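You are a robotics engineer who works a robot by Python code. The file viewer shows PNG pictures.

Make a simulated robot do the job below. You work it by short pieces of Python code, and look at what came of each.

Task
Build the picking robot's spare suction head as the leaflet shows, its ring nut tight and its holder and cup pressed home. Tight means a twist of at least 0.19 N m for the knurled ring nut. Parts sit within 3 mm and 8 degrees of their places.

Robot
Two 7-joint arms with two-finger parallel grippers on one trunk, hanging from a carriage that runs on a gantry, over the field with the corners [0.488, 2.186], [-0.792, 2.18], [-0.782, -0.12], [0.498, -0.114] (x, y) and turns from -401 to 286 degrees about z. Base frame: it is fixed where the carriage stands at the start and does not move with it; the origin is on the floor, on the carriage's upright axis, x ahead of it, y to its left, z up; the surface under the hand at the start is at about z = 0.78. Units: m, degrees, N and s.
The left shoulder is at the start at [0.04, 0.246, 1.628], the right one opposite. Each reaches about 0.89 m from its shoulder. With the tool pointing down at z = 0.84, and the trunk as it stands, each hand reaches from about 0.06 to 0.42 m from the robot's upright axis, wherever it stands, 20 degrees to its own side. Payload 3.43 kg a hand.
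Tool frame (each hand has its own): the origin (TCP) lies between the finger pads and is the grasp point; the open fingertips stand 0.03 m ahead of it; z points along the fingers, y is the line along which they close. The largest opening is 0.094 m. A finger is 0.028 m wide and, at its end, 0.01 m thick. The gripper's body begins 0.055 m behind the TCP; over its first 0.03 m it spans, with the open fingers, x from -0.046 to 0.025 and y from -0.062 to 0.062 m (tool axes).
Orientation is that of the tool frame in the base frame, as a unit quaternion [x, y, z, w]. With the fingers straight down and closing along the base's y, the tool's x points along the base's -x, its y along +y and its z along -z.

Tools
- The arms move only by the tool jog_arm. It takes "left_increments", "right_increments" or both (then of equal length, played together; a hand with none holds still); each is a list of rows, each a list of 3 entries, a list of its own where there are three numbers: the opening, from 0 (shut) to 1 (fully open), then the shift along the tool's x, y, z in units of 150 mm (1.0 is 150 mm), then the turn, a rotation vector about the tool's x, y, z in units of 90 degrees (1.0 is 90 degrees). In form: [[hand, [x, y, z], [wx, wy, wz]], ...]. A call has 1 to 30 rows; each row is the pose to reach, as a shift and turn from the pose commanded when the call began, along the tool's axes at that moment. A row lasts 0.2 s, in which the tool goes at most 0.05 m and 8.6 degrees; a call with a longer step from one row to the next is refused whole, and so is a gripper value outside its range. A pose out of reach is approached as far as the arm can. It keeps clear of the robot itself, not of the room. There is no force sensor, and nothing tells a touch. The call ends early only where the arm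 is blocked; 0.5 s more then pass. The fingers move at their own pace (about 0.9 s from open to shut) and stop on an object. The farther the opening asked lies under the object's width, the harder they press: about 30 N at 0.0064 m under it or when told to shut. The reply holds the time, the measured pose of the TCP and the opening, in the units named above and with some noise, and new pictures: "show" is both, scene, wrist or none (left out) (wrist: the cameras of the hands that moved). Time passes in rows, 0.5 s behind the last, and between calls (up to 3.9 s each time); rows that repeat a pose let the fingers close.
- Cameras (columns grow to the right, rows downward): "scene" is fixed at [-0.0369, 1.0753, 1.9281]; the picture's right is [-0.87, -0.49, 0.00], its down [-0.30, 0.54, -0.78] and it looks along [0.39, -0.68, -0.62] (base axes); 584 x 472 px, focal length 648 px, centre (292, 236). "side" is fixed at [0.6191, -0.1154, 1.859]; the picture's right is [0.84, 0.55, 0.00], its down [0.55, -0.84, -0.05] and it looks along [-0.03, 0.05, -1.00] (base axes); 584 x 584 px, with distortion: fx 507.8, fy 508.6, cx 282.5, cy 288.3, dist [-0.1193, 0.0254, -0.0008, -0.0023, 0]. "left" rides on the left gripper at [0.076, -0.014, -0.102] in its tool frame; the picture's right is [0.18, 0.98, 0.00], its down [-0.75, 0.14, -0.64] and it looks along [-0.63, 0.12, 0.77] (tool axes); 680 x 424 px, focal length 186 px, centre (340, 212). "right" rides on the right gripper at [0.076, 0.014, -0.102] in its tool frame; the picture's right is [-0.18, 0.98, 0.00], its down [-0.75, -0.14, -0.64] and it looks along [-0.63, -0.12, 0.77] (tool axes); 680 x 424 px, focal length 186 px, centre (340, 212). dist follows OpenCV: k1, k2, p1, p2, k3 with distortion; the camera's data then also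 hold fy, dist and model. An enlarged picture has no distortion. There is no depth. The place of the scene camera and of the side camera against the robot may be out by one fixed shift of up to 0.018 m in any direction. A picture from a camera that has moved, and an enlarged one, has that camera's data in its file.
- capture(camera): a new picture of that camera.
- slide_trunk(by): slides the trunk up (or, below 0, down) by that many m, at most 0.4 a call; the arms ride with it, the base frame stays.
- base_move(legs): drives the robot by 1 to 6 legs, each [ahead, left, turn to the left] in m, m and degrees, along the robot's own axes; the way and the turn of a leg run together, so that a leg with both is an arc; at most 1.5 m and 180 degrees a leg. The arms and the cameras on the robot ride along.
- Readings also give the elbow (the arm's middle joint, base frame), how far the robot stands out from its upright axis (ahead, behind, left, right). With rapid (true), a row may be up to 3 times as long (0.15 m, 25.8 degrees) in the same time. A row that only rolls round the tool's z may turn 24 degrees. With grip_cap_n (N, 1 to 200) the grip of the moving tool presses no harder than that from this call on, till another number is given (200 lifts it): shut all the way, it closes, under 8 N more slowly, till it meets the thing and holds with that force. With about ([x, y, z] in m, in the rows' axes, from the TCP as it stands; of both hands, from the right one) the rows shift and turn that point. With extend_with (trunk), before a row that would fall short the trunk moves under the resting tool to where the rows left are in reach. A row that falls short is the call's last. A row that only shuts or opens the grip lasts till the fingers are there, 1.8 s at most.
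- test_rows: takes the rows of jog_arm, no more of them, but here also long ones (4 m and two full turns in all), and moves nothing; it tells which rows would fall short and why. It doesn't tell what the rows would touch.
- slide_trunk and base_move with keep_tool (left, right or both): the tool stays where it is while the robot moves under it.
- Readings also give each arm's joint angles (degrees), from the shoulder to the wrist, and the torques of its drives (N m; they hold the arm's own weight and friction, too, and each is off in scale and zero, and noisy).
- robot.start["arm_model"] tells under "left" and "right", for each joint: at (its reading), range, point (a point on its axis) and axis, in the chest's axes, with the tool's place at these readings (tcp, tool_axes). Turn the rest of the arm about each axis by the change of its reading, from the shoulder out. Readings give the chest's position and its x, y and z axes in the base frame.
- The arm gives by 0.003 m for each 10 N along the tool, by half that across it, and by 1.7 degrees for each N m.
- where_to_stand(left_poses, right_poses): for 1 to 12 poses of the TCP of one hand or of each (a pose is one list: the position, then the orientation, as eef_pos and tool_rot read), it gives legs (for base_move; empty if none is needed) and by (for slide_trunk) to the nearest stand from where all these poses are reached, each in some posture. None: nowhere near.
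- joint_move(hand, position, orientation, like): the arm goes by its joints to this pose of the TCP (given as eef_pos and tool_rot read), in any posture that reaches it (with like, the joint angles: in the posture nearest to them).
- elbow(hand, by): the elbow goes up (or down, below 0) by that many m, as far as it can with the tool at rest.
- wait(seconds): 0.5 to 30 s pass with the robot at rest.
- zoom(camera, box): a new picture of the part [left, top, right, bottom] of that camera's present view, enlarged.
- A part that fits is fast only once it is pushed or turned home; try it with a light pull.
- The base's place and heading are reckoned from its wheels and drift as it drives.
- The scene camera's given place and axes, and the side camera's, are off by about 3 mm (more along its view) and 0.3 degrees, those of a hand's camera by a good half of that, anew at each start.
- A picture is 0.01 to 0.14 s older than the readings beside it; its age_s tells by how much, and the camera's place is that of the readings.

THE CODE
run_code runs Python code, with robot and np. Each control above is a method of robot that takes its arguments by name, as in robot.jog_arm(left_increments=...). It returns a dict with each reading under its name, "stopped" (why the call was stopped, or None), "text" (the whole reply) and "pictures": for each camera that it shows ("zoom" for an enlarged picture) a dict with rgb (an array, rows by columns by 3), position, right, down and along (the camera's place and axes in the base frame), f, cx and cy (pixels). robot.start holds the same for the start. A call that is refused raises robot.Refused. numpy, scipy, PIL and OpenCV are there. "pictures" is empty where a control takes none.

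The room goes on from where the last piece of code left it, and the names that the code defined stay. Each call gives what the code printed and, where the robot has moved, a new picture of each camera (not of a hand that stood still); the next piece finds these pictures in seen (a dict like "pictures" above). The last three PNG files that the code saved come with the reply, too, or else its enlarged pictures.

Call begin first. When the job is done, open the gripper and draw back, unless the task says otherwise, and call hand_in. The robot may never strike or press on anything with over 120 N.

Request:
begin()

```text
The code runs in /workdir/runs/start0.
time: 0.0
left_eef_pos: [0.4634, 0.0381, 1.1106]
left_tool_rot: [0.0, 1.0, -0.001, 0.0]
left_grip_width: 0.0941
left_joint angles: [11.8, -5.8, -25.4, 81.1, -1.0, -94.2, 27.0]
left_joint torques: [14.82, -5.46, -2.05, 11.55, -0.03, -0.17, 0.12]
left_elbow: [0.1382, 0.1986, 1.3029]
right_eef_pos: [0.4427, -0.3629, 1.1426]
right_tool_rot: [0.0, 1.0, 0.0, 0.0]
right_grip_width: 0.0939
right_joint angles: [4.5, 1.3, 16.0, 96.6, 0.1, -101.3, -16.2]
right_joint torques: [7.44, 4.79, -0.12, 6.77, 0.04, 0.04, 0.04]
right_elbow: [0.0977, -0.2622, 1.2933]
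trunk travel left (down, up): [-0.781, 0.0]
robot x, y, heading: [-0.0002, 0.0011, -0.0]
stands out: [0.514, 0.094, 0.309, 0.425]
chest position: [-0.0009, 0.001, 1.628]
chest axes: [[1.0, 0.0, 0.0], [0.0, 1.0, 0.0], [0.0, 0.0, 1.0]]
at 0 s; pictures: scene, right, left, side
```

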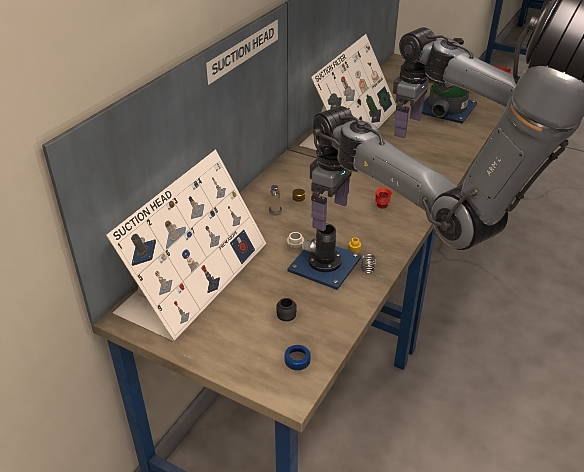

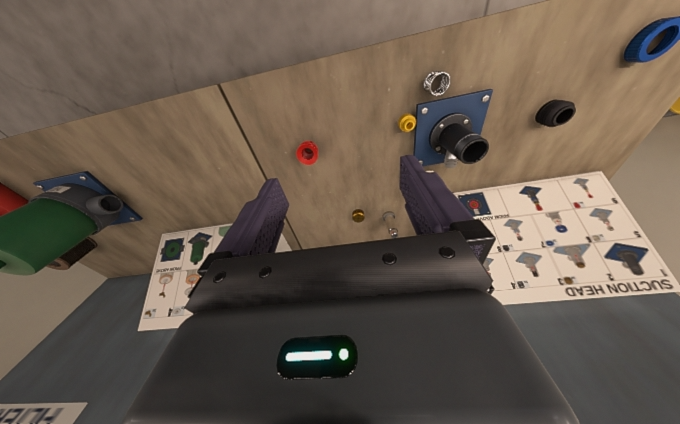

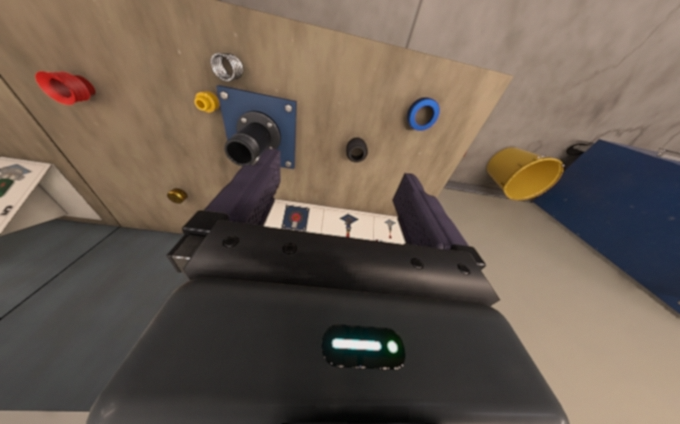

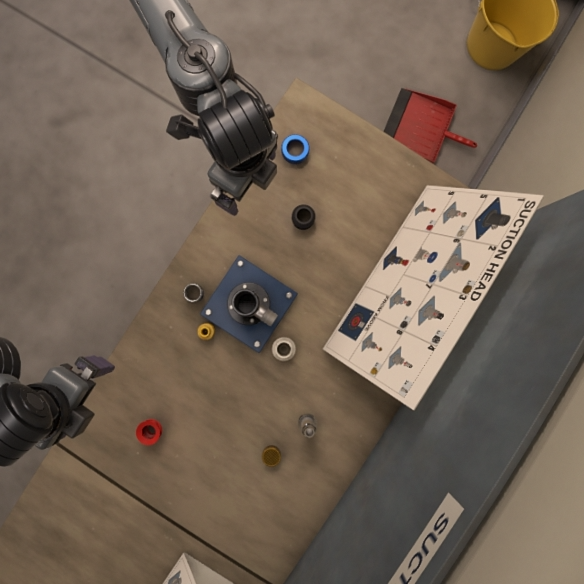

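```python
from PIL import Image
import cv2, json
def sv(p,name,scale=1):
    im=Image.fromarray(p['rgb'] if isinstance(p,dict) else p)
    if scale!=1: im=im.resize((int(im.width*scale),int(im.height*scale)),Image.LANCZOS)
    im.save(name)
r=robot.zoom(camera='scene',box=[100,140,280,345]); print(r['text']); p=r['pictures']['zoom']; print({k:(v if k!='rgb' else v.shape) for k,v in p.items()}); sv(p,'a.png',2)
r=robot.zoom(camera='side',box=[320,180,550,410]); p=r['pictures']['zoom']; sv(np.rot90(p['rgb'],1).copy(),'b.png',2)
print(robot.start.keys()); print(robot.start['arm_model'])
```

```text
2.30 times; it has an f, cx and cy of its own
{'position': array([-0.0369,  1.0753,  1.9281]), 'right': array([-0.8708, -0.4916,  0.    ]), 'down': array([-0.305 ,  0.5402, -0.7844]), 'along': array([ 0.3856, -0.683 , -0.6203]), 'f': 1492.9, 'cx': 526.8, 'cy': 221.0, 'age_s': 0.074, 'rgb': (472, 584, 3)}
dict_keys(['stopped', 'text', 'time', 'left_eef_pos', 'left_tool_rot', 'left_grip_width', 'left_joint angles', 'left_joint torques', 'left_elbow', 'right_eef_pos', 'right_tool_rot', 'right_grip_width', 'right_joint angles', 'right_joint torques', 'right_elbow', 'trunk travel left (down, up)', 'robot x, y, heading', 'stands out', 'chest position', 'chest axes', 'pictures', 'arm_model'])
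{'left': {'at': [11.85, -5.8, -25.41, 81.05, -1.0, -94.22, 27.02], 'range': [[-66.0, 170.0], [-23.0, 147.0], [-147.0, 147.0], [2.0, 144.0], [-84.0, 84.0], [-115.0, 115.0], [-172.0, 172.0]], 'point': [[0.04, 0.1732, 0.0], [0.04, 0.2462, 0.0], [0.0608, 0.2359, -0.0989], [0.1366, 0.1986, -0.3227], [0.3923, 0.0737, -0.3331], [0.4617, 0.0383, -0.3273], [0.4617, 0.0383, -0.3823]], 'axis': [[0.0, -1.0, 0.0], [0.9787, 0.0, 0.2053], [-0.2043, 0.1011, 0.9737], [-0.4387, -0.8986, 0.0013], [-0.0656, 0.0335, 0.9973], [-0.4542, -0.8909, 0.0], [0.0, 0.0, 1.0]], 'slides': [False, False, False, False, False, False, False], 'tcp': [0.4617, 0.0383, -0.5173], 'tool_axes': [[-1.0, 0.0, 0.0], [0.0, 1.0, 0.0], [0.0, 0.0, -1.0]]}, 'right': {'at': [4.51, 1.33, 16.03, 96.55, 0.13, -101.26, -16.21], 'range': [[-66.0, 170.0], [-23.0, 147.0], [-147.0, 147.0], [2.0, 144.0], [-84.0, 84.0], [-115.0, 115.0], [-172.0, 172.0]], 'point': [[0.04, -0.1732, 0.0], [0.04, -0.2462, 0.0], [0.048, -0.2485, -0.1013], [0.0966, -0.2627, -0.3351], [0.3692, -0.3413, -0.3105], [0.4428, -0.3627, -0.2952], [0.4428, -0.3627, -0.3502]], 'axis': [[0.0, -1.0, 0.0], [-0.9969, 0.0, -0.0787], [0.0787, -0.0232, -0.9966], [-0.2771, -0.9609, 0.0005], [0.1875, -0.0545, -0.9808], [-0.2792, -0.9602, 0.0], [0.0, 0.0, -1.0]], 'slides': [False, False, False, False, False, False, False], 'tcp': [0.4428, -0.3627, -0.4852], 'tool_axes': [[-1.0, -0.0001, 0.0], [-0.0001, 1.0, 0.0], [0.0, 0.0, -1.0]]}}
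at 0 s; pictures: a.png, b.png
```

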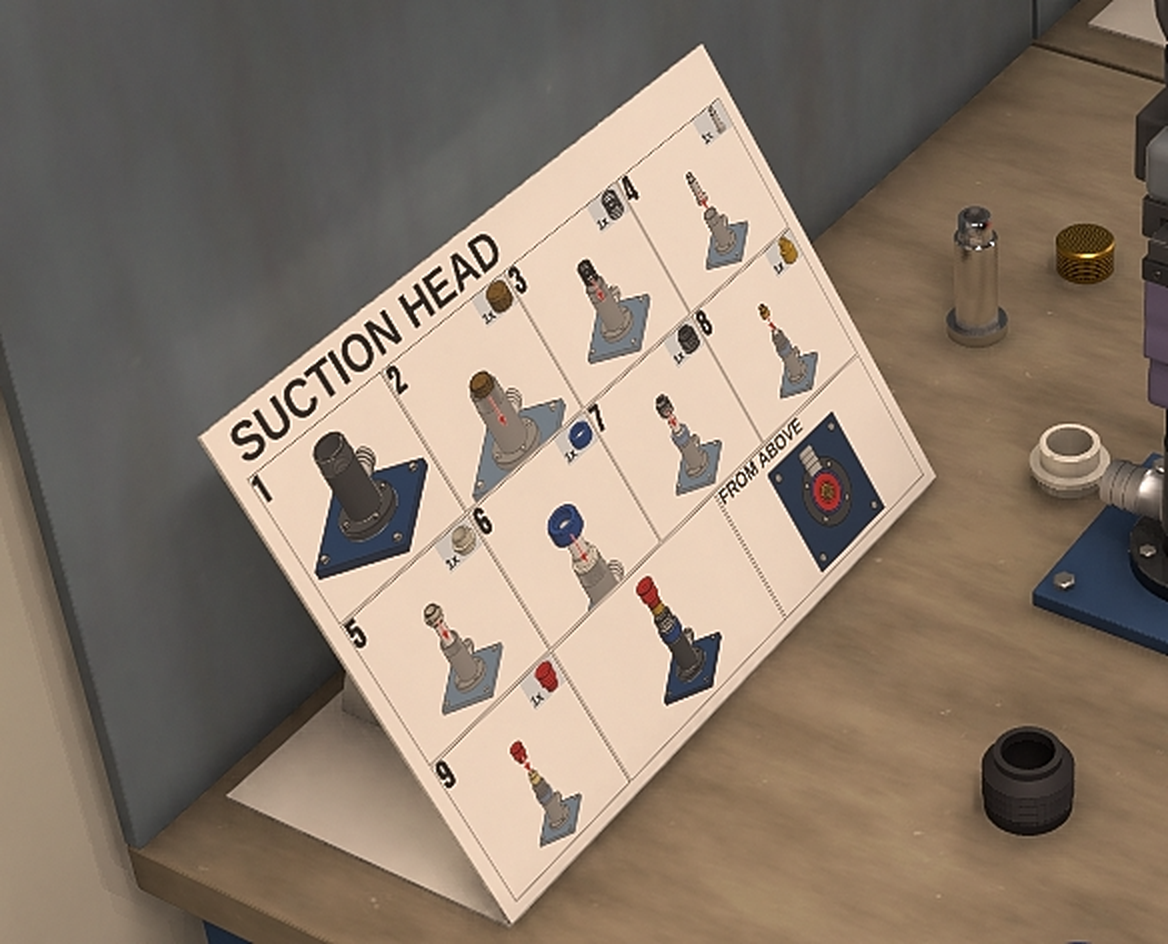

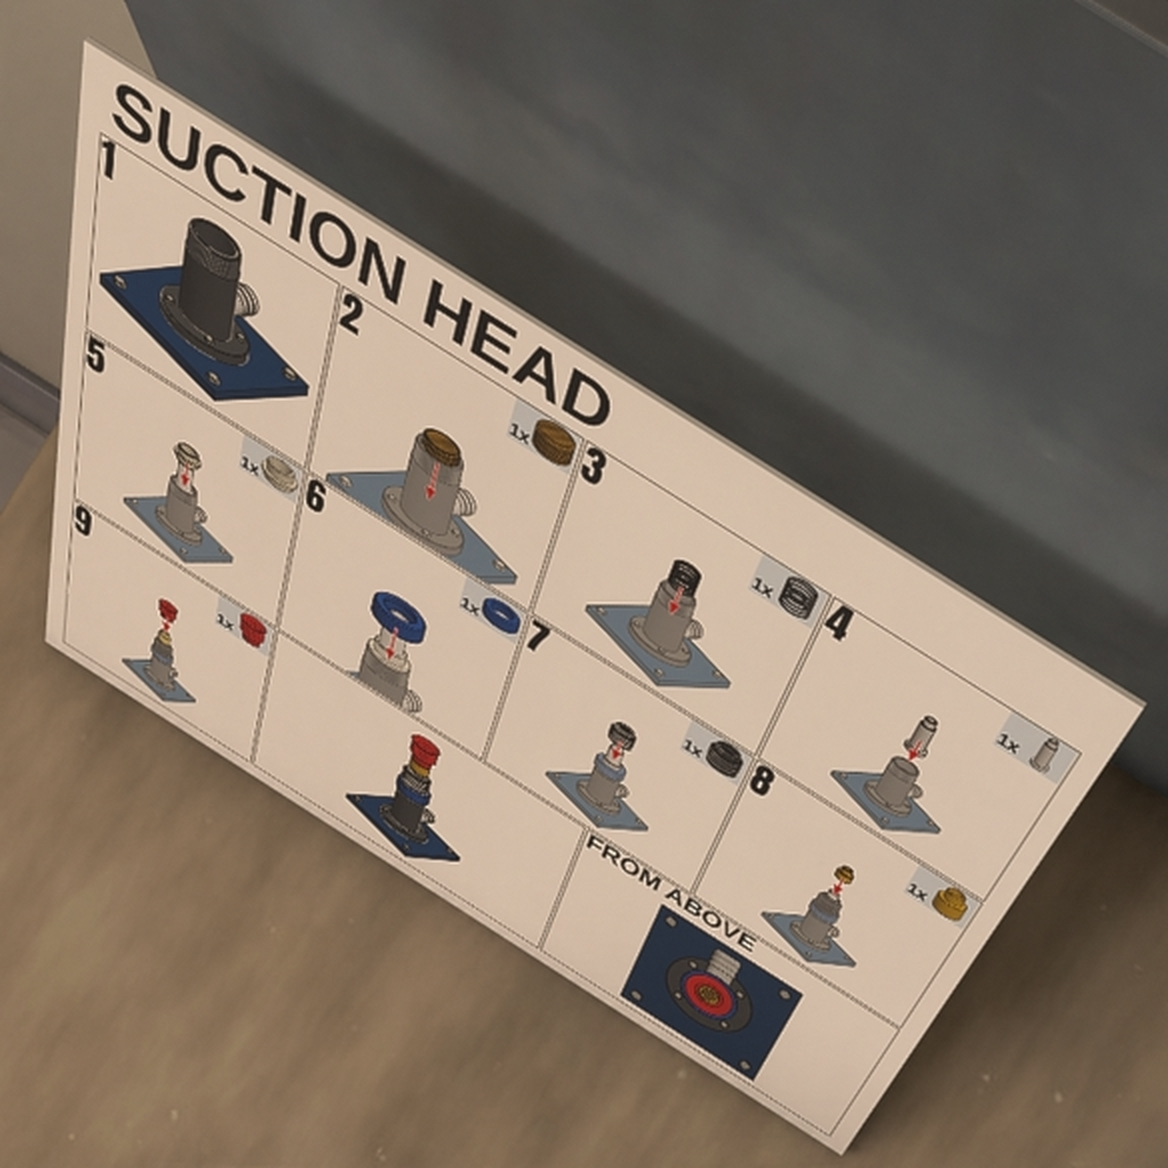

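```python
def cam(p): return {k:p[k] for k in p if k!='rgb'}
def proj(p,X):
    d=np.asarray(X,float)-p['position']; z=d@p['along']
    return np.stack([p['cx']+p['f']*(d@p['right'])/z, p['cy']+p['f']*(d@p['down'])/z],-1)
def ray(p,u,v):
    d=p['along']+p['right']*(u-p['cx'])/p['f']+p['down']*(v-p['cy'])/p['f']
    return d/np.linalg.norm(d)
def onz(p,u,v,z):
    d=ray(p,u,v); return p['position']+d*(z-p['position'][2])/d[2]
def tri(obs):
    A=np.zeros((3,3));b=np.zeros(3)
    for p,u,v in obs:
        d=ray(p,u,v);M=np.eye(3)-np.outer(d,d);A+=M;b+=M@p['position']
    X=np.linalg.solve(A,b)
    return X,[np.linalg.norm(np.cross(X-p['position'],ray(p,u,v))) for p,u,v in obs]
zs=robot.zoom(camera='side',box=[320,180,550,410])['pictures']['zoom']
# corners in b.png (rot90, x2): TL(86,40) TR(1145,706) BR(842,1155) BL(47,640)
def unrot(x,y): return (583-y/2, x/2)
cs=np.float32([unrot(86,40),unrot(1145,706),unrot(842,1155),unrot(47,640)])
rays=[ray(zs,*c) for c in cs]
W,H=2400,1700
acc=np.zeros((H,W,3));wt=np.zeros((H,W))
for bx in [[330,290,427,387],[370,310,467,407],[390,250,487,347],[350,235,447,332],[400,180,497,277],[450,185,547,282],[430,240,527,337],[320,315,417,412]]:
    z=robot.zoom(camera='side',box=bx)['pictures']['zoom']
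    src=np.float32([proj(z,z['position']+d) for d in rays])
    Hm=cv2.getPerspectiveTransform(src,np.float32([[0,0],[W,0],[W,H],[0,H]]))
    im=cv2.warpPerspective(z['rgb'],Hm,(W,H),flags=cv2.INTER_CUBIC); m=cv2.warpPerspective(np.ones(z['rgb'].shape[:2],np.float32),Hm,(W,H))>0.999
    acc+=im*m[...,None];wt+=m
leaf=(acc/np.maximum(wt,1)[...,None]).astype(np.uint8)
sv(leaf[200:760],'a.png');sv(leaf[660:1200],'b.png');sv(leaf[1130:],'c.png')
```

```text
at 0 s; pictures: none, as the robot has not moved
```

```python
import os
print(os.getcwd(),os.listdir('.'), leaf.shape)
sv(leaf[200:760],'l1.png');sv(leaf[660:1200],'l2.png');sv(leaf[1130:],'l3.png')
```

```text
/workdir/runs/start0 ['now.json', '.link', '.new', 'a.png', '.mark', 'c.png', '.shown', 'printed.txt', 'pics', 'b.png'] (1700, 2400, 3)
at 0 s; pictures: none, as the robot has not moved
```

View /workdir/runs/start0/l1.png

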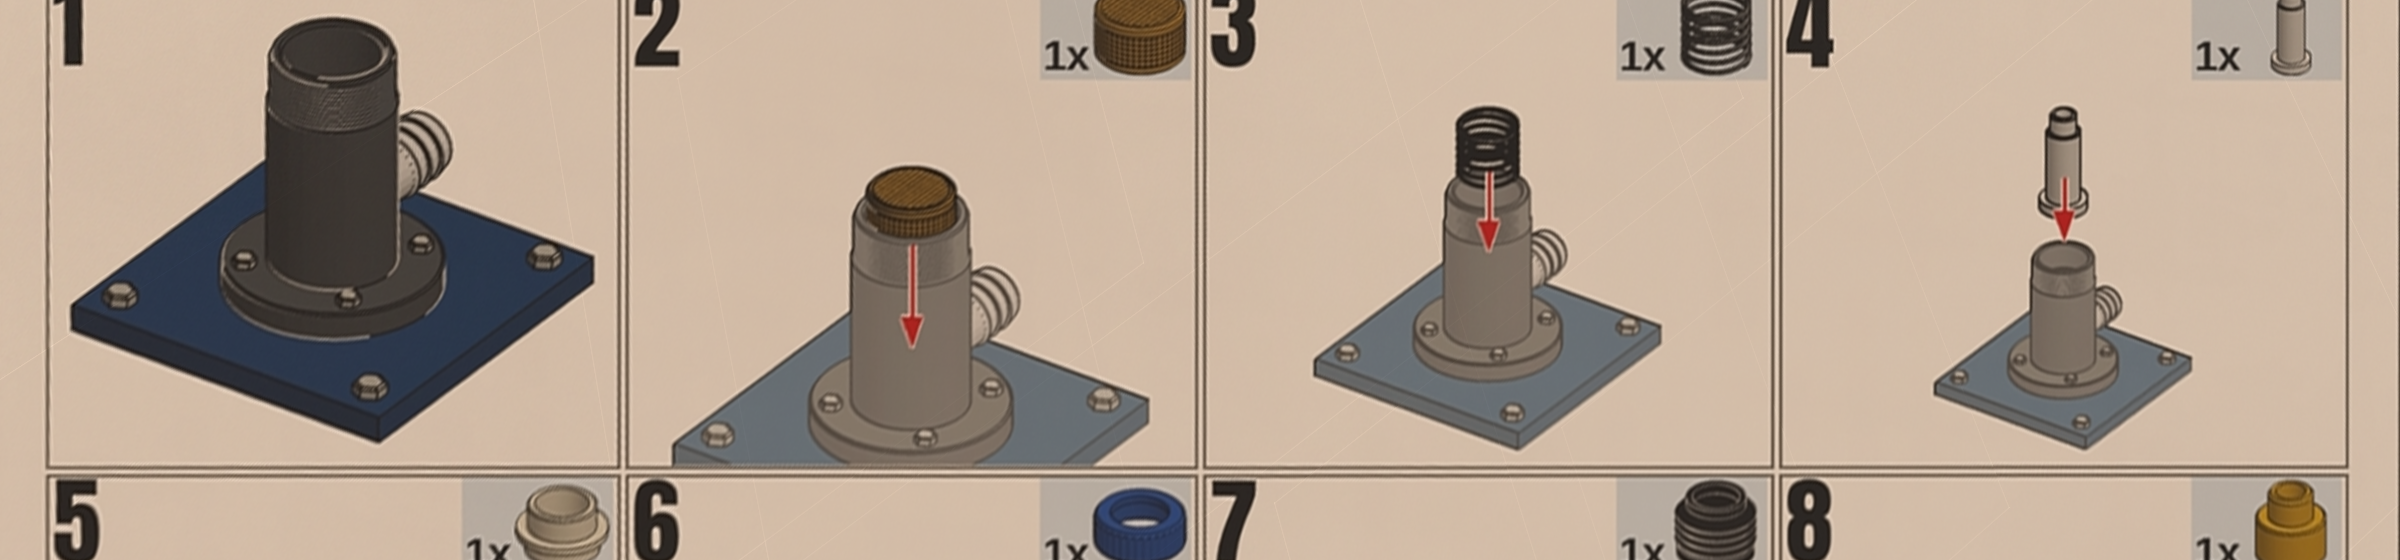

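View /workdir/runs/start0/l2.png

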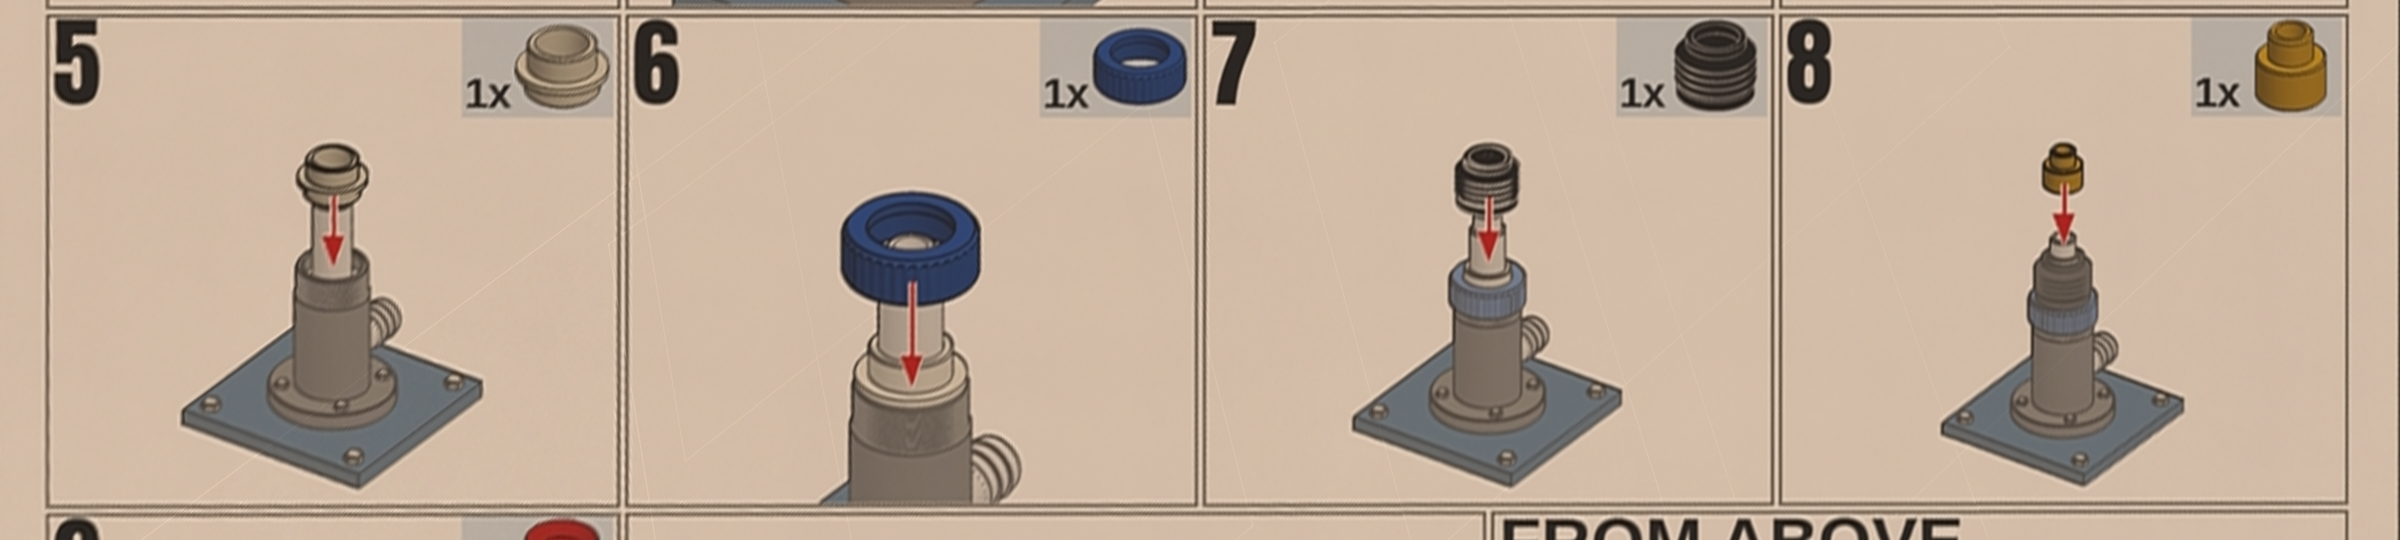

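View /workdir/runs/start0/l3.png

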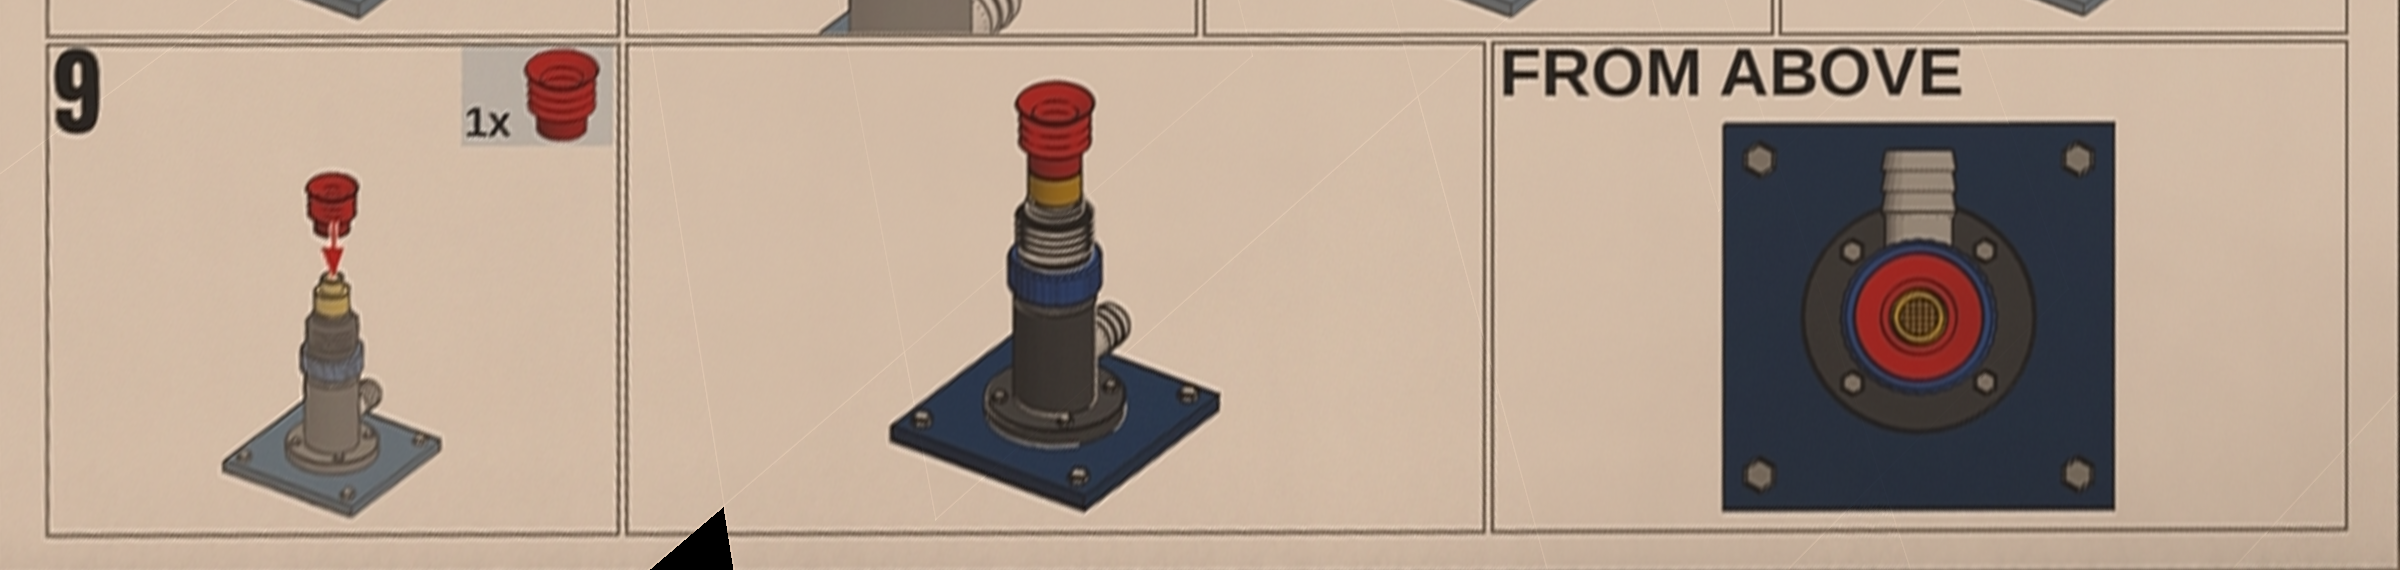

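```python
parts_px={'housing':((325,250),(248,303)),'filter':((298,194),(271,456)),'spring':((369,264),(192,293)),'plunger':((275,200),(308,426)),'bush':((295,241),(284,349)),'nut':((297,357),(295,149)),'boot':((286,309),(303,217)),'holder':((355,244),(205,331)),'cup':((383,198),(149,432))}
Z={}
def zm(c,u,v,h=40):
    W,H={'scene':(584,472),'side':(584,584),'left':(680,424),'right':(680,424)}[c]
    hw=h*W/H
    u=min(max(u,hw),W-hw); v=min(max(v,h),H-h)
    return robot.zoom(camera=c,box=[int(round(u-hw)),int(round(v-h)),int(round(u+hw)),int(round(v+h))])['pictures']['zoom']
def grid(ims,n):
    h=max(i.shape[0] for i in ims);w=max(i.shape[1] for i in ims)
    out=np.zeros((h*((len(ims)+n-1)//n),w*n,3),np.uint8)
    for k,i in enumerate(ims): out[k//n*h:k//n*h+i.shape[0],k%n*w:k%n*w+i.shape[1]]=i
    return out
for k,(a,b) in parts_px.items():
    Z[k]=(zm('scene',*a,h=39),zm('side',*b,h=48))
sv(grid([Z[k][0]['rgb'][36:436,92:492] for k in Z],3),'a1.png')
sv(grid([Z[k][1]['rgb'][92:492,92:492] for k in Z],3),'a2.png')
print(cam(Z['cup'][0]),cam(Z['cup'][1]))
```

```text
{'position': array([-0.0369,  1.0753,  1.9281]), 'right': array([-0.8708, -0.4916,  0.    ]), 'down': array([-0.305 ,  0.5402, -0.7844]), 'along': array([ 0.3856, -0.683 , -0.6203]), 'f': 3923.7, 'cx': -258.7, 'cy': 465.9, 'age_s': 0.074} {'position': array([ 0.6191, -0.1154,  1.859 ]), 'right': array([0.8375, 0.5465, 0.    ]), 'down': array([ 0.5457, -0.8362, -0.0547]), 'along': array([-0.0299,  0.0458, -0.9985]), 'f': 2926.7, 'cx': 1078.9, 'cy': -555.1, 'age_s': 0.101}
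at 0 s; pictures: a1.png, a2.png
```

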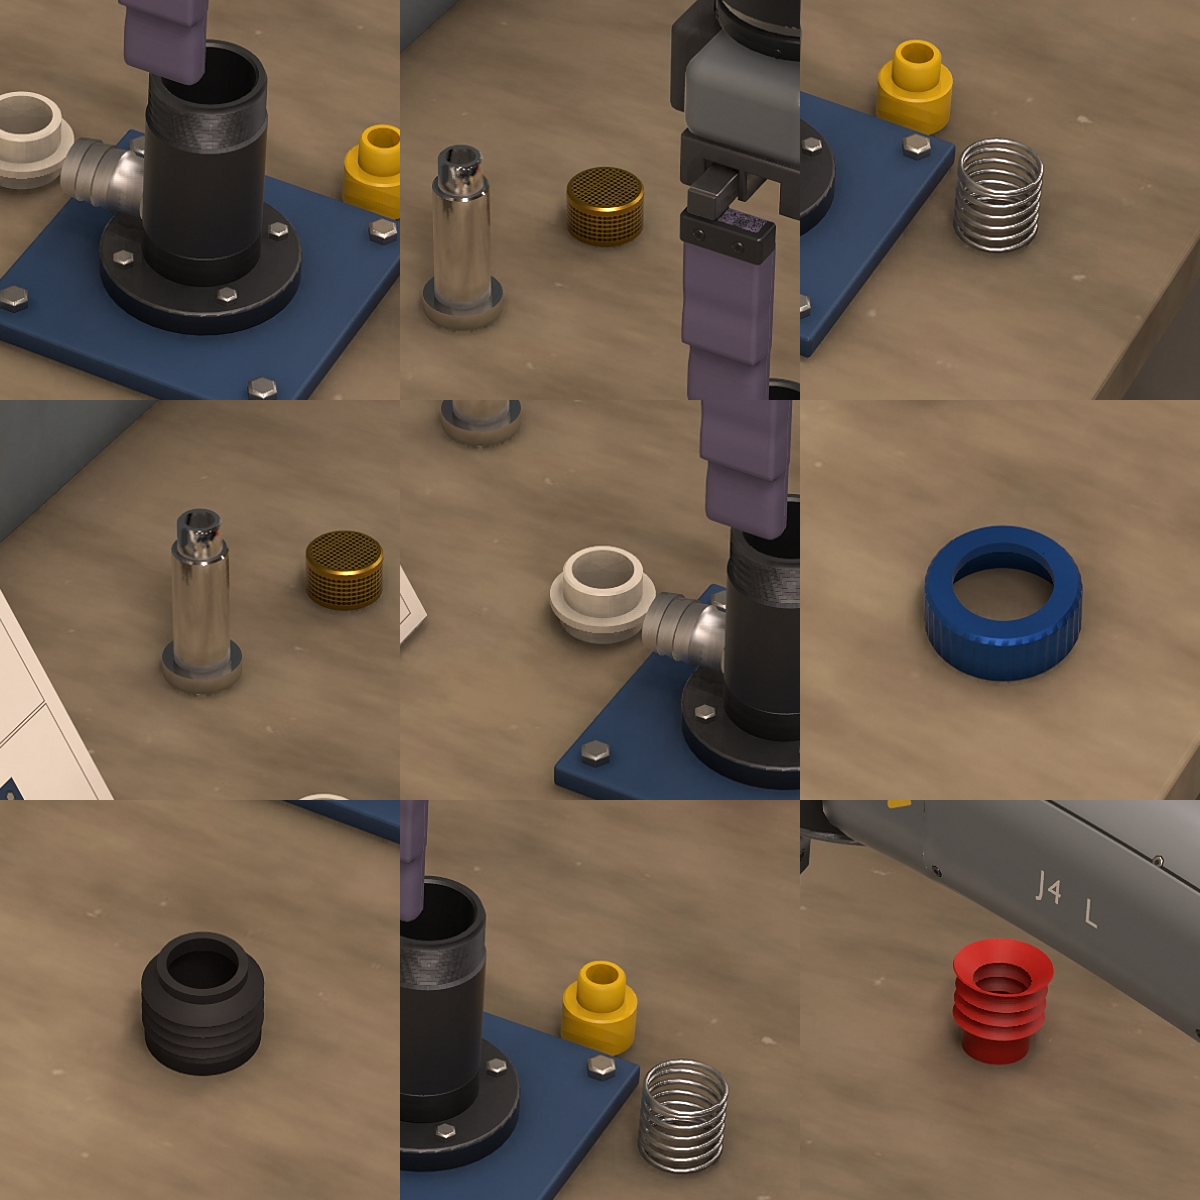

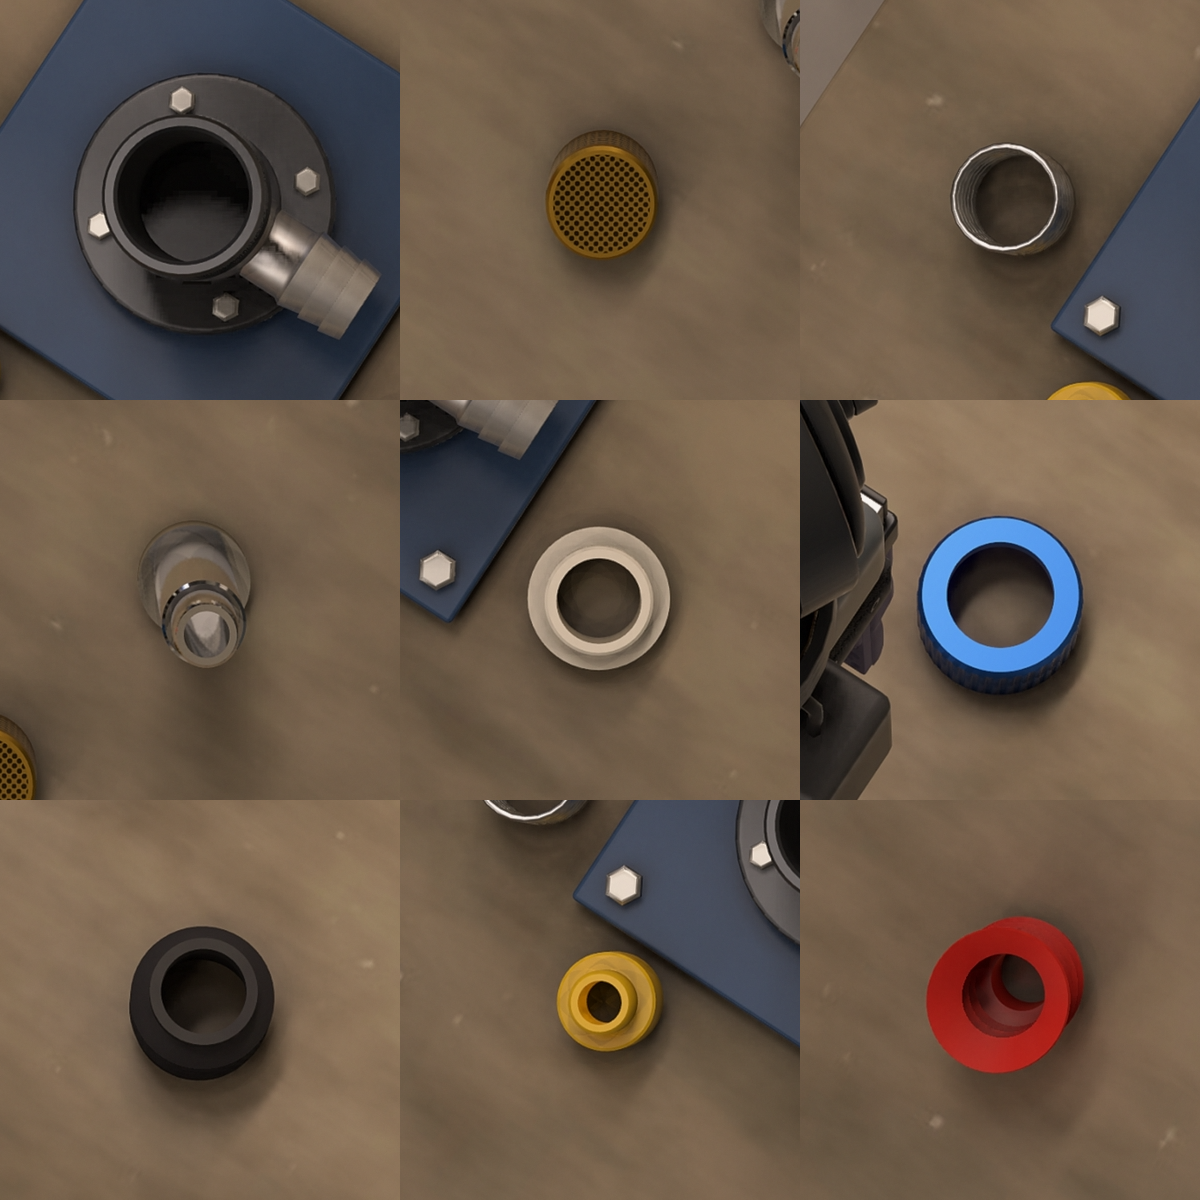

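```python
tops={'housing':((208,74),(184,196),79),'filter':((205,189),(202,202),55),'spring':((200,168),(205,199),55),'plunger':((198,121),(209,235),33),'bush':((203,169),(199,200),53),'nut':((203,178),(201,195),80),'boot':((203,165),(204,191),54),'holder':((201,174),(202,201),32),'cup':((203,167),(196,202),70)}
P0={}
for k,(a,b,r) in tops.items():
    X,e=tri([(Z[k][0],a[0]+92,a[1]+36),(Z[k][1],b[0]+92,b[1]+92)])
    P0[k]=X
    s=((X-Z[k][1]['position'])@Z[k][1]['along'])/Z[k][1]['f']
    print(k,X.round(4),np.round(e,4),'dia',round(2*r*s,4),'mm/px',round(s*1000,3), 'scene mm/px', round(((X-Z[k][0]['position'])@Z[k][0]['along'])/Z[k][0]['f']*1000,3))
sv(grid([cv2.resize(leaf[y:y+140,x:x+170],None,fx=2,fy=2,interpolation=cv2.INTER_CUBIC) for x,y in [(1030,160),(1610,160),(2180,160),(450,660),(1030,660),(1610,660),(2180,660),(450,1160)]],4),'a.png')
import time
```

```text
housing [ 0.5442 -0.1332  0.8925] [0.0015 0.0015] dia 0.0496 mm/px 0.314 scene mm/px 0.431
filter [ 0.7598 -0.3759  0.7916] [0.0014 0.0014] dia 0.039 mm/px 0.355 scene mm/px 0.511
spring [ 0.4349 -0.1781  0.8038] [0.0008 0.0008] dia 0.038 mm/px 0.346 scene mm/px 0.442
plunger [ 0.7874 -0.2777  0.8597] [0.0017 0.0017] dia 0.0218 mm/px 0.33 scene mm/px 0.485
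bush [ 0.6579 -0.1722  0.7992] [0.0016 0.0016] dia 0.0364 mm/px 0.344 scene mm/px 0.464
nut [0.4441 0.2009 0.7962] [0.0016 0.0016] dia 0.0577 mm/px 0.36 scene mm/px 0.378
boot [0.5402 0.0842 0.8107] [0.0018 0.0018] dia 0.0374 mm/px 0.346 scene mm/px 0.406
holder [ 0.5009 -0.2306  0.8064] [0.0012 0.0012] dia 0.022 mm/px 0.344 scene mm/px 0.457
cup [ 0.5182 -0.4699  0.8155] [0.0002 0.0002] dia 0.0492 mm/px 0.352 scene mm/px 0.499
at 0 s; pictures: a.png
```

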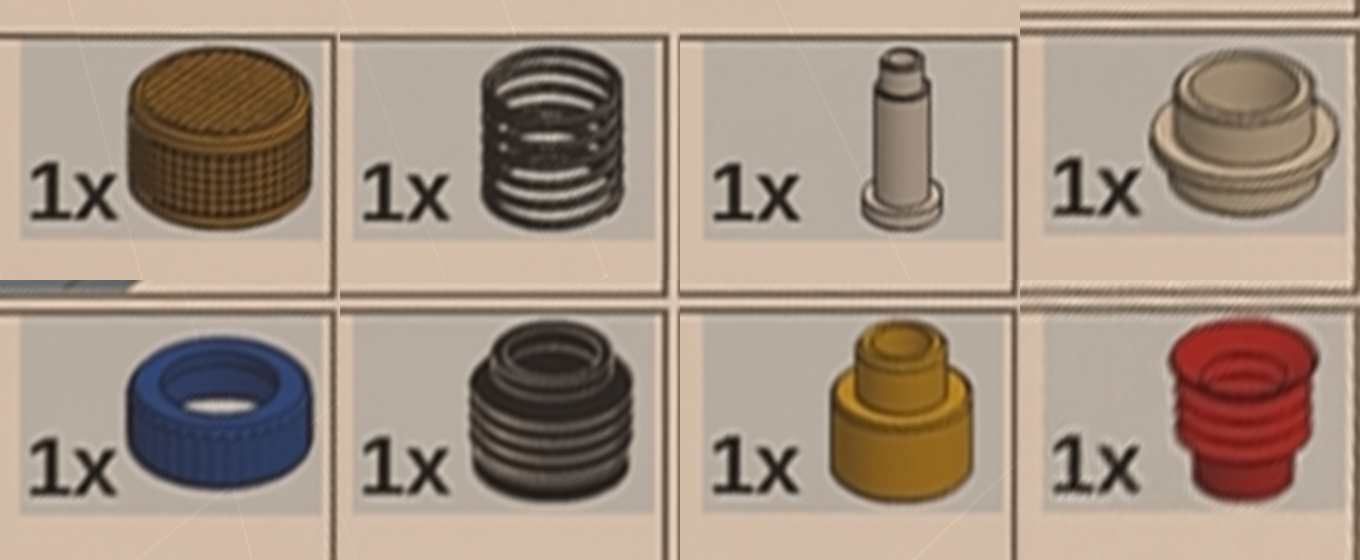

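```python
from scipy.spatial.transform import Rotation as R, Slerp
S=dict(robot.start)
def upd(r):
    for k,v in r.items():
        if k not in('pictures','text'): S[k]=v
    if r.get('stopped'): print('STOPPED:',r['stopped'])
    return r
def pose(h): return np.array(S[h+'_eef_pos'],float),R.from_quat(S[h+'_tool_rot'])
def down(yaw=0,tilt=0):
    return R.from_euler('z',yaw,degrees=True)*R.from_quat([0,1,0,0])*R.from_euler('y',tilt,degrees=True)
def pl(p,yaw=0): return list(map(float,p))+list(map(float,down(yaw).as_quat()))
for i in range(5):
    r=upd(robot.wait(seconds=0.5)); print(r['right_eef_pos'],r['right_tool_rot'],r['left_eef_pos'],r['left_tool_rot'],r['right_grip_width'],r['chest position'],r['robot x, y, heading'])
rp=[pl([0.76,-0.376,0.815]),pl([0.787,-0.278,0.88]),pl([0.787,-0.278,1.05]),pl([0.435,-0.178,0.82]),pl([0.544,-0.133,0.92]),pl([0.544,-0.133,1.12]),pl([0.518,-0.47,0.82]),pl([0.444,0.2,0.815]),pl([0.54,0.084,0.82])]
print(robot.where_to_stand(right_poses=rp)['text'])
print(robot.where_to_stand(right_poses=rp[:7],left_poses=rp[7:]+rp[4:6])['text'])
```

```text
[0.4426, -0.3629, 1.1427] [0.0, 1.0, 0.0, 0.0] [0.4634, 0.0381, 1.1105] [0.0, 1.0, -0.001, 0.0] 0.0939 [-0.0009, 0.001, 1.628] [-0.0002, 0.0011, -0.0]
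[0.4427, -0.3629, 1.1426] [0.0, 1.0, 0.0, 0.0] [0.4634, 0.0381, 1.1106] [0.0, 1.0, -0.001, 0.0] 0.0939 [-0.0009, 0.001, 1.628] [-0.0002, 0.0011, -0.0]
[0.4427, -0.3629, 1.1427] [0.0, 1.0, 0.0, 0.0] [0.4634, 0.0381, 1.1106] [0.0, 1.0, -0.001, 0.0] 0.0939 [-0.0009, 0.001, 1.628] [-0.0002, 0.0011, -0.0]
[0.4427, -0.3629, 1.1427] [0.0, 1.0, 0.0, 0.0] [0.4634, 0.0381, 1.1106] [0.0, 1.0, -0.001, 0.0] 0.0939 [-0.0009, 0.001, 1.628] [-0.0002, 0.0011, -0.0]
[0.4427, -0.3629, 1.1427] [0.0, 1.0, 0.0, 0.0] [0.4634, 0.0381, 1.1106] [0.0, 1.0, -0.001, 0.0] 0.0939 [-0.0009, 0.001, 1.628] [-0.0002, 0.0011, -0.0]
legs: [[0.225, 0.15, 0.0]]
by: -0.3
legs: [[0.2213, -0.1156, 0.0]]
by: -0.4
at 3 s; pictures: scene, side
```

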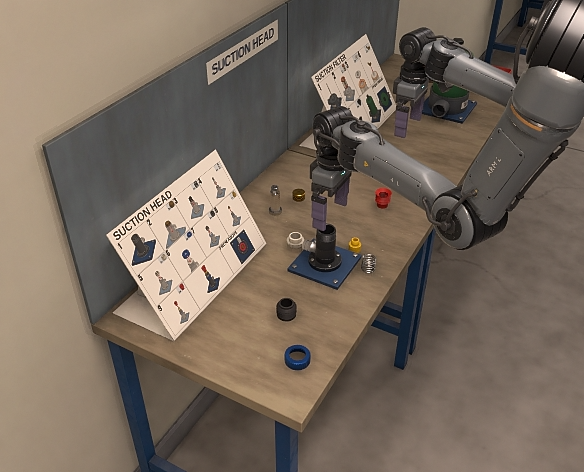

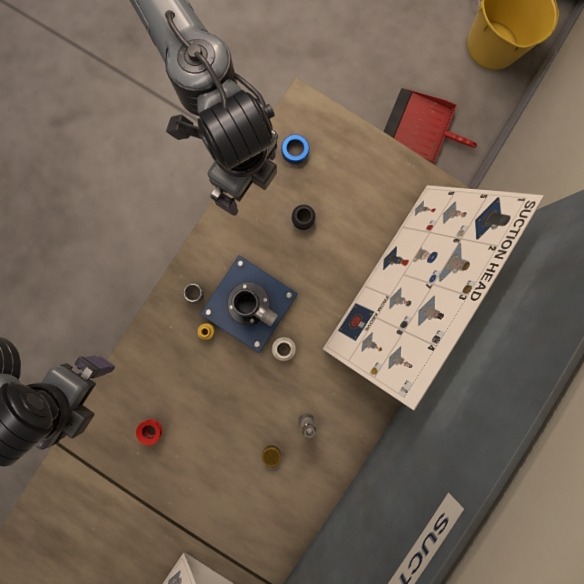

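```python
from scipy.optimize import least_squares
AM=robot.start['arm_model']
def fk(h,q):
    m=AM[h];Rm=np.eye(3);t=np.zeros(3);pts=[]
    for i in range(7):
        a=np.array(m['axis'][i]);a=a/np.linalg.norm(a);p=np.array(m['point'][i])
        pts.append(Rm@p+t)
        Ri=R.from_rotvec(a*np.radians(q[i]-m['at'][i])).as_matrix()
        t=t+Rm@(p-Ri@p);Rm=Rm@Ri
    return Rm@np.array(m['tcp'])+t,Rm@np.array(m['tool_axes']).T,np.array(pts)
def ik(h,p,Rt,chest,q0=None,marg=5):
    m=AM[h];lo=np.array(m['range'])[:,0]+marg;hi=np.array(m['range'])[:,1]-marg
    q0=np.clip(np.array(m['at'] if q0 is None else q0,float),lo+.1,hi-.1)
    def f(q):
        x,Rm,_=fk(h,q)
        return np.r_[(x+chest-p)*1000,R.from_matrix(Rm@Rt.as_matrix().T).as_rotvec()*300,(q-q0)*0.003]
    s=least_squares(f,q0,bounds=(lo,hi),max_nfev=60)
    return s.x,np.linalg.norm(s.fun[:6])
T={'filter':[0.76,-0.376,0.815],'pl':[0.787,-0.278,0.88],'plhi':[0.787,-0.278,1.02],'spring':[0.435,-0.178,0.82],'hlo':[0.544,-0.133,0.92],'hhi':[0.544,-0.133,1.08],'cup':[0.518,-0.47,0.82],'nut':[0.444,0.2,0.815],'boot':[0.54,0.084,0.82]}
for ch in [(0.22,0.1,1.36),(0.25,0.05,1.38),(0.28,0.0,1.40),(0.25,-0.1,1.38)]:
    print(ch)
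    for k,p in T.items():
        q,e=ik('right',np.array(p),down(0),np.array(ch)); print('  ',k,round(e,1),q.round(0),(fk('right',q)[2][3]+ch).round(2))
```

```text
(0.22, 0.1, 1.36)
   filter 0.0 [ 27.  12.  22.  53.  -3. -83. -22.] [ 0.44 -0.23  1.08]
   pl 0.0 [ 26.   6.  12.  68.   1. -95. -15.] [ 0.44 -0.19  1.07]
   plhi 23.0 [  30.    7.   12.   82.    0. -110.  -14.] [ 0.45 -0.19  1.08]
   spring 0.0 [-37.  -6.   8. 122.   2. -85. -12.] [ 0.08 -0.11  1.07]
   hlo 0.0 [ -17.    1.   -3.  125.    0. -108.    3.] [ 0.19 -0.15  1.03]
   hhi 97.5 [ -17.    1.   -3.  139.   -0. -110.    3.] [ 0.19 -0.15  1.03]
   cup 0.0 [  3.   3.  54.  89. -11. -93. -43.] [ 0.29 -0.19  1.02]
   nut 0.0 [  1.  -0. -68.  92.  25. -92.  43.] [ 0.28 -0.12  1.02]
   boot 0.0 [ -3.   4. -43.  98.  13. -93.  30.] [ 0.26 -0.15  1.02]
(0.25, 0.05, 1.38)
   filter 0.0 [ 19.   7.  20.  64.  -2. -84. -19.] [ 0.43 -0.25  1.07]
   pl 0.0 [ 19.   3.   8.  76.   2. -95. -11.] [ 0.43 -0.22  1.07]
   plhi 25.9 [  22.    4.    9.   91.    0. -110.   -9.] [ 0.45 -0.22  1.08]
   spring 0.0 [-42.   4.  -7. 121.  11. -79.  -3.] [ 0.09 -0.21  1.11]
   hlo 0.0 [ -21.    6.  -13.  126.    1. -104.   14.] [ 0.2  -0.22  1.05]
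   hhi 84.4 [ -19.    5.  -13.  139.   -0. -110.   14.] [ 0.21 -0.22  1.05]
   cup 0.0 [ -4.  -5.  53.  96. -12. -90. -41.] [ 0.29 -0.19  1.04]
   nut 0.0 [  1.  -8. -73.  80.  33. -88.  40.] [ 0.3  -0.12  1.05]
   boot 0.0 [ -1.   2. -53.  92.  24. -90.  30.] [ 0.3  -0.18  1.04]
(0.28, 0.0, 1.4)
   filter 0.0 [ 12.   3.  16.  71.  -0. -84. -16.] [ 0.42 -0.28  1.08]
   pl 0.0 [ 13.   1.   3.  81.   4. -94.  -7.] [ 0.43 -0.25  1.08]
   plhi 23.1 [  15.    1.    4.   98.    0. -110.   -4.] [ 0.44 -0.25  1.08]
   spring 0.0 [-40.  14. -24. 118.  22. -75.   6.] [ 0.13 -0.32  1.13]
   hlo 0.0 [ -21.   12.  -26.  124.    3. -100.   25.] [ 0.22 -0.3   1.08]
   hhi 69.6 [ -20.   10.  -25.  139.   -0. -110.   27.] [ 0.23 -0.29  1.07]
   cup 0.0 [-10. -11.  50. 101. -13. -86. -38.] [ 0.28 -0.2   1.06]
   nut 0.0 [ -0. -16. -75.  67.  32. -82.  44.] [ 0.33 -0.12  1.08]
   boot 0.0 [ -0.  -3. -59.  84.  24. -86.  35.] [ 0.33 -0.2   1.06]
(0.25, -0.1, 1.38)
   filter 0.0 [ 14.   0.   3.  72.   5. -86.  -8.] [ 0.4  -0.35  1.06]
   pl 0.0 [ 19.  -2.  -9.  76.   8. -95.   2.] [ 0.43 -0.33  1.07]
   plhi 26.5 [  22.   -3.   -7.   92.    0. -110.    8.] [ 0.44 -0.33  1.08]
   spring 0.0 [-18.  21. -51. 114.  24. -86.  31.] [ 0.21 -0.45  1.07]
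   hlo 0.0 [  -7.    7.  -41.  115.    2. -106.   39.] [ 0.27 -0.37  1.04]
   hhi 86.3 [  -9.    7.  -39.  134.    0. -110.   40.] [ 0.26 -0.37  1.04]
   cup 0.0 [-20. -11.  28. 110.  -4. -88. -25.] [ 0.2  -0.3   1.05]
   nut 58.8 [  8. -18. -74.  66. -12. -79.  87.] [ 0.34 -0.21  1.07]
   boot 0.0 [  8. -18. -60.  65.  18. -85.  43.] [ 0.35 -0.22  1.07]
at 3 s; pictures: none, as the robot has not moved
```

```python
def ikw(h,p,Rt,base,cz,q0=None,marg=5):
    Rb=R.from_euler('z',base[2],degrees=True)
    pp=Rb.inv().apply(np.array(p)-[base[0],base[1],cz])
    q,e=ik(h,pp,Rb.inv()*Rt,np.zeros(3),q0,marg)
    return q,e,Rb.apply(fk(h,q)[2][3])+[base[0],base[1],cz]
for base in [(0.16,0.05,20)]:
  for cz in (1.38,1.44,1.50,1.56):
    print(base,cz)
    for k,p in T.items():
        q,e,el=ikw('right',p,down(0),base,cz); print('  ',k,round(e,1),q.round(0),el.round(2))
sc=robot.start['pictures']['scene']
zl=robot.zoom(camera='scene',box=[100,140,280,345])['pictures']['zoom']
for a,b in zip([(198,438),(701,45),(936,476),(512,923)],cs):
    print(tri([(zl,a[0]/2,a[1]/2),(zs,*b)]))
```

```text
(0.16, 0.05, 20) 1.38
   filter 0.0 [ 18.  17.  41.  58.  -3. -82. -21.] [ 0.43 -0.24  1.08]
   pl 0.0 [ 19.  11.  30.  72.   3. -94. -15.] [ 0.43 -0.2   1.08]
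   plhi 21.1 [  21.   13.   30.   88.    0. -110.  -12.] [ 0.45 -0.2   1.09]
   spring 0.0 [-38. -16.  17. 121.   7. -80. -10.] [ 0.09 -0.15  1.1 ]
   hlo 0.0 [ -21.   -2.    9.  125.    6. -104.    5.] [ 0.19 -0.19  1.05]
   hhi 84.0 [ -19.   -4.   12.  139.   -0. -110.    8.] [ 0.2  -0.18  1.05]
   cup 0.0 [ -0.  -1.  74.  91. -10. -90. -44.] [ 0.3  -0.19  1.04]
   nut 0.0 [  2.  -4. -52.  85.  36. -89.  36.] [ 0.29 -0.11  1.04]
   boot 0.0 [ -4.   2. -29.  95.  24. -90.  25.] [ 0.29 -0.16  1.04]
(0.16, 0.05, 20) 1.44
   filter 0.0 [ 22.  21.  39.  40.  -4. -69. -20.] [ 0.46 -0.25  1.16]
   pl 0.0 [ 20.  12.  30.  61.   2. -84. -14.] [ 0.44 -0.2   1.14]
   plhi 0.0 [  19.   13.   29.   83.    4. -106.  -15.] [ 0.44 -0.2   1.14]
   spring 0.0 [-34. -17.  20. 109.   5. -72. -11.] [ 0.1  -0.14  1.15]
   hlo 0.0 [-22.  -3.   8. 116.  10. -94.   2.] [ 0.19 -0.19  1.11]
   hhi 39.9 [ -22.   -5.   12.  138.    0. -110.    8.] [ 0.18 -0.18  1.12]
   cup 0.0 [ -2.   2.  72.  79. -16. -80. -36.] [ 0.29 -0.21  1.1 ]
   nut 0.0 [ -1.  -9. -44.  73.  33. -77.  32.] [ 0.27 -0.09  1.11]
   boot 0.0 [ -4.  -4. -24.  83.  28. -79.  17.] [ 0.27 -0.13  1.1 ]
(0.16, 0.05, 20) 1.5
   filter 14.8 [ 32.  27.  36.  10.   0. -50. -24.] [ 0.51 -0.27  1.26]
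   pl 0.0 [ 24.  14.  29.  44.   1. -72. -13.] [ 0.46 -0.21  1.21]
   plhi 0.0 [ 19.  12.  30.  75.   4. -97. -15.] [ 0.43 -0.2   1.2 ]
   spring 0.0 [-30. -14.  21.  96.   2. -64.  -7.] [ 0.13 -0.15  1.2 ]
   hlo 0.0 [-20.  -5.   9. 106.  12. -85.  -2.] [ 0.19 -0.18  1.17]
   hhi 3.1 [ -20.   -4.   12.  131.    0. -110.    8.] [ 0.2  -0.18  1.17]
   cup 0.0 [ -2.   5.  69.  65. -10. -69. -40.] [ 0.3  -0.22  1.17]
   nut 0.0 [  1. -14. -37.  58.  25. -65.  35.] [ 0.28 -0.06  1.18]
   boot 0.0 [ -2.  -8. -18.  69.  24. -68.  16.] [ 0.28 -0.11  1.17]
(0.16, 0.05, 20) 1.56
   filter 54.4 [ 29.  25.  37.  10.   0. -44. -24.] [ 0.49 -0.26  1.31]
   pl 8.7 [ 36.  21.  25.  10.  -0. -51. -12.] [ 0.52 -0.22  1.33]
   plhi 0.0 [ 19.  12.  30.  65.   2. -87. -14.] [ 0.44 -0.2   1.26]
   spring 0.0 [-24. -13.  24.  82.   2. -55.  -9.] [ 0.16 -0.15  1.24]
   hlo 0.0 [-17.  -7.  12.  94.  12. -76.  -5.] [ 0.2  -0.16  1.23]
   hhi 0.0 [ -22.   -2.    9.  122.    7. -101.    4.] [ 0.19 -0.19  1.23]
   cup 0.0 [ -2.  14.  62.  44. -15. -55. -30.] [ 0.32 -0.27  1.24]
   nut 0.0 [ 11. -14. -40.  36.   7. -53.  57.] [ 0.32 -0.04  1.25]
   boot 0.0 [  5. -11. -11.  50.  18. -55.  17.] [ 0.31 -0.08  1.23]
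(array([0.87855474, 0.29532369, 1.03834202]), [np.float64(0.0018154406071266378), np.float64(0.0018154406071266935)])
(array([ 0.87940904, -0.12834074,  1.0365839 ]), [np.float64(0.002098662778143233), np.float64(0.0020986627781431604)])
(array([ 0.72716925, -0.12846563,  0.77554092]), [np.float64(0.0014052268723421398), np.float64(0.0014052268723421717)])
(array([0.72729517, 0.29466378, 0.77717701]), [np.float64(0.002032161612879155), np.float64(0.0020321616128793816)])
at 3 s; pictures: 039_zoom.png
```

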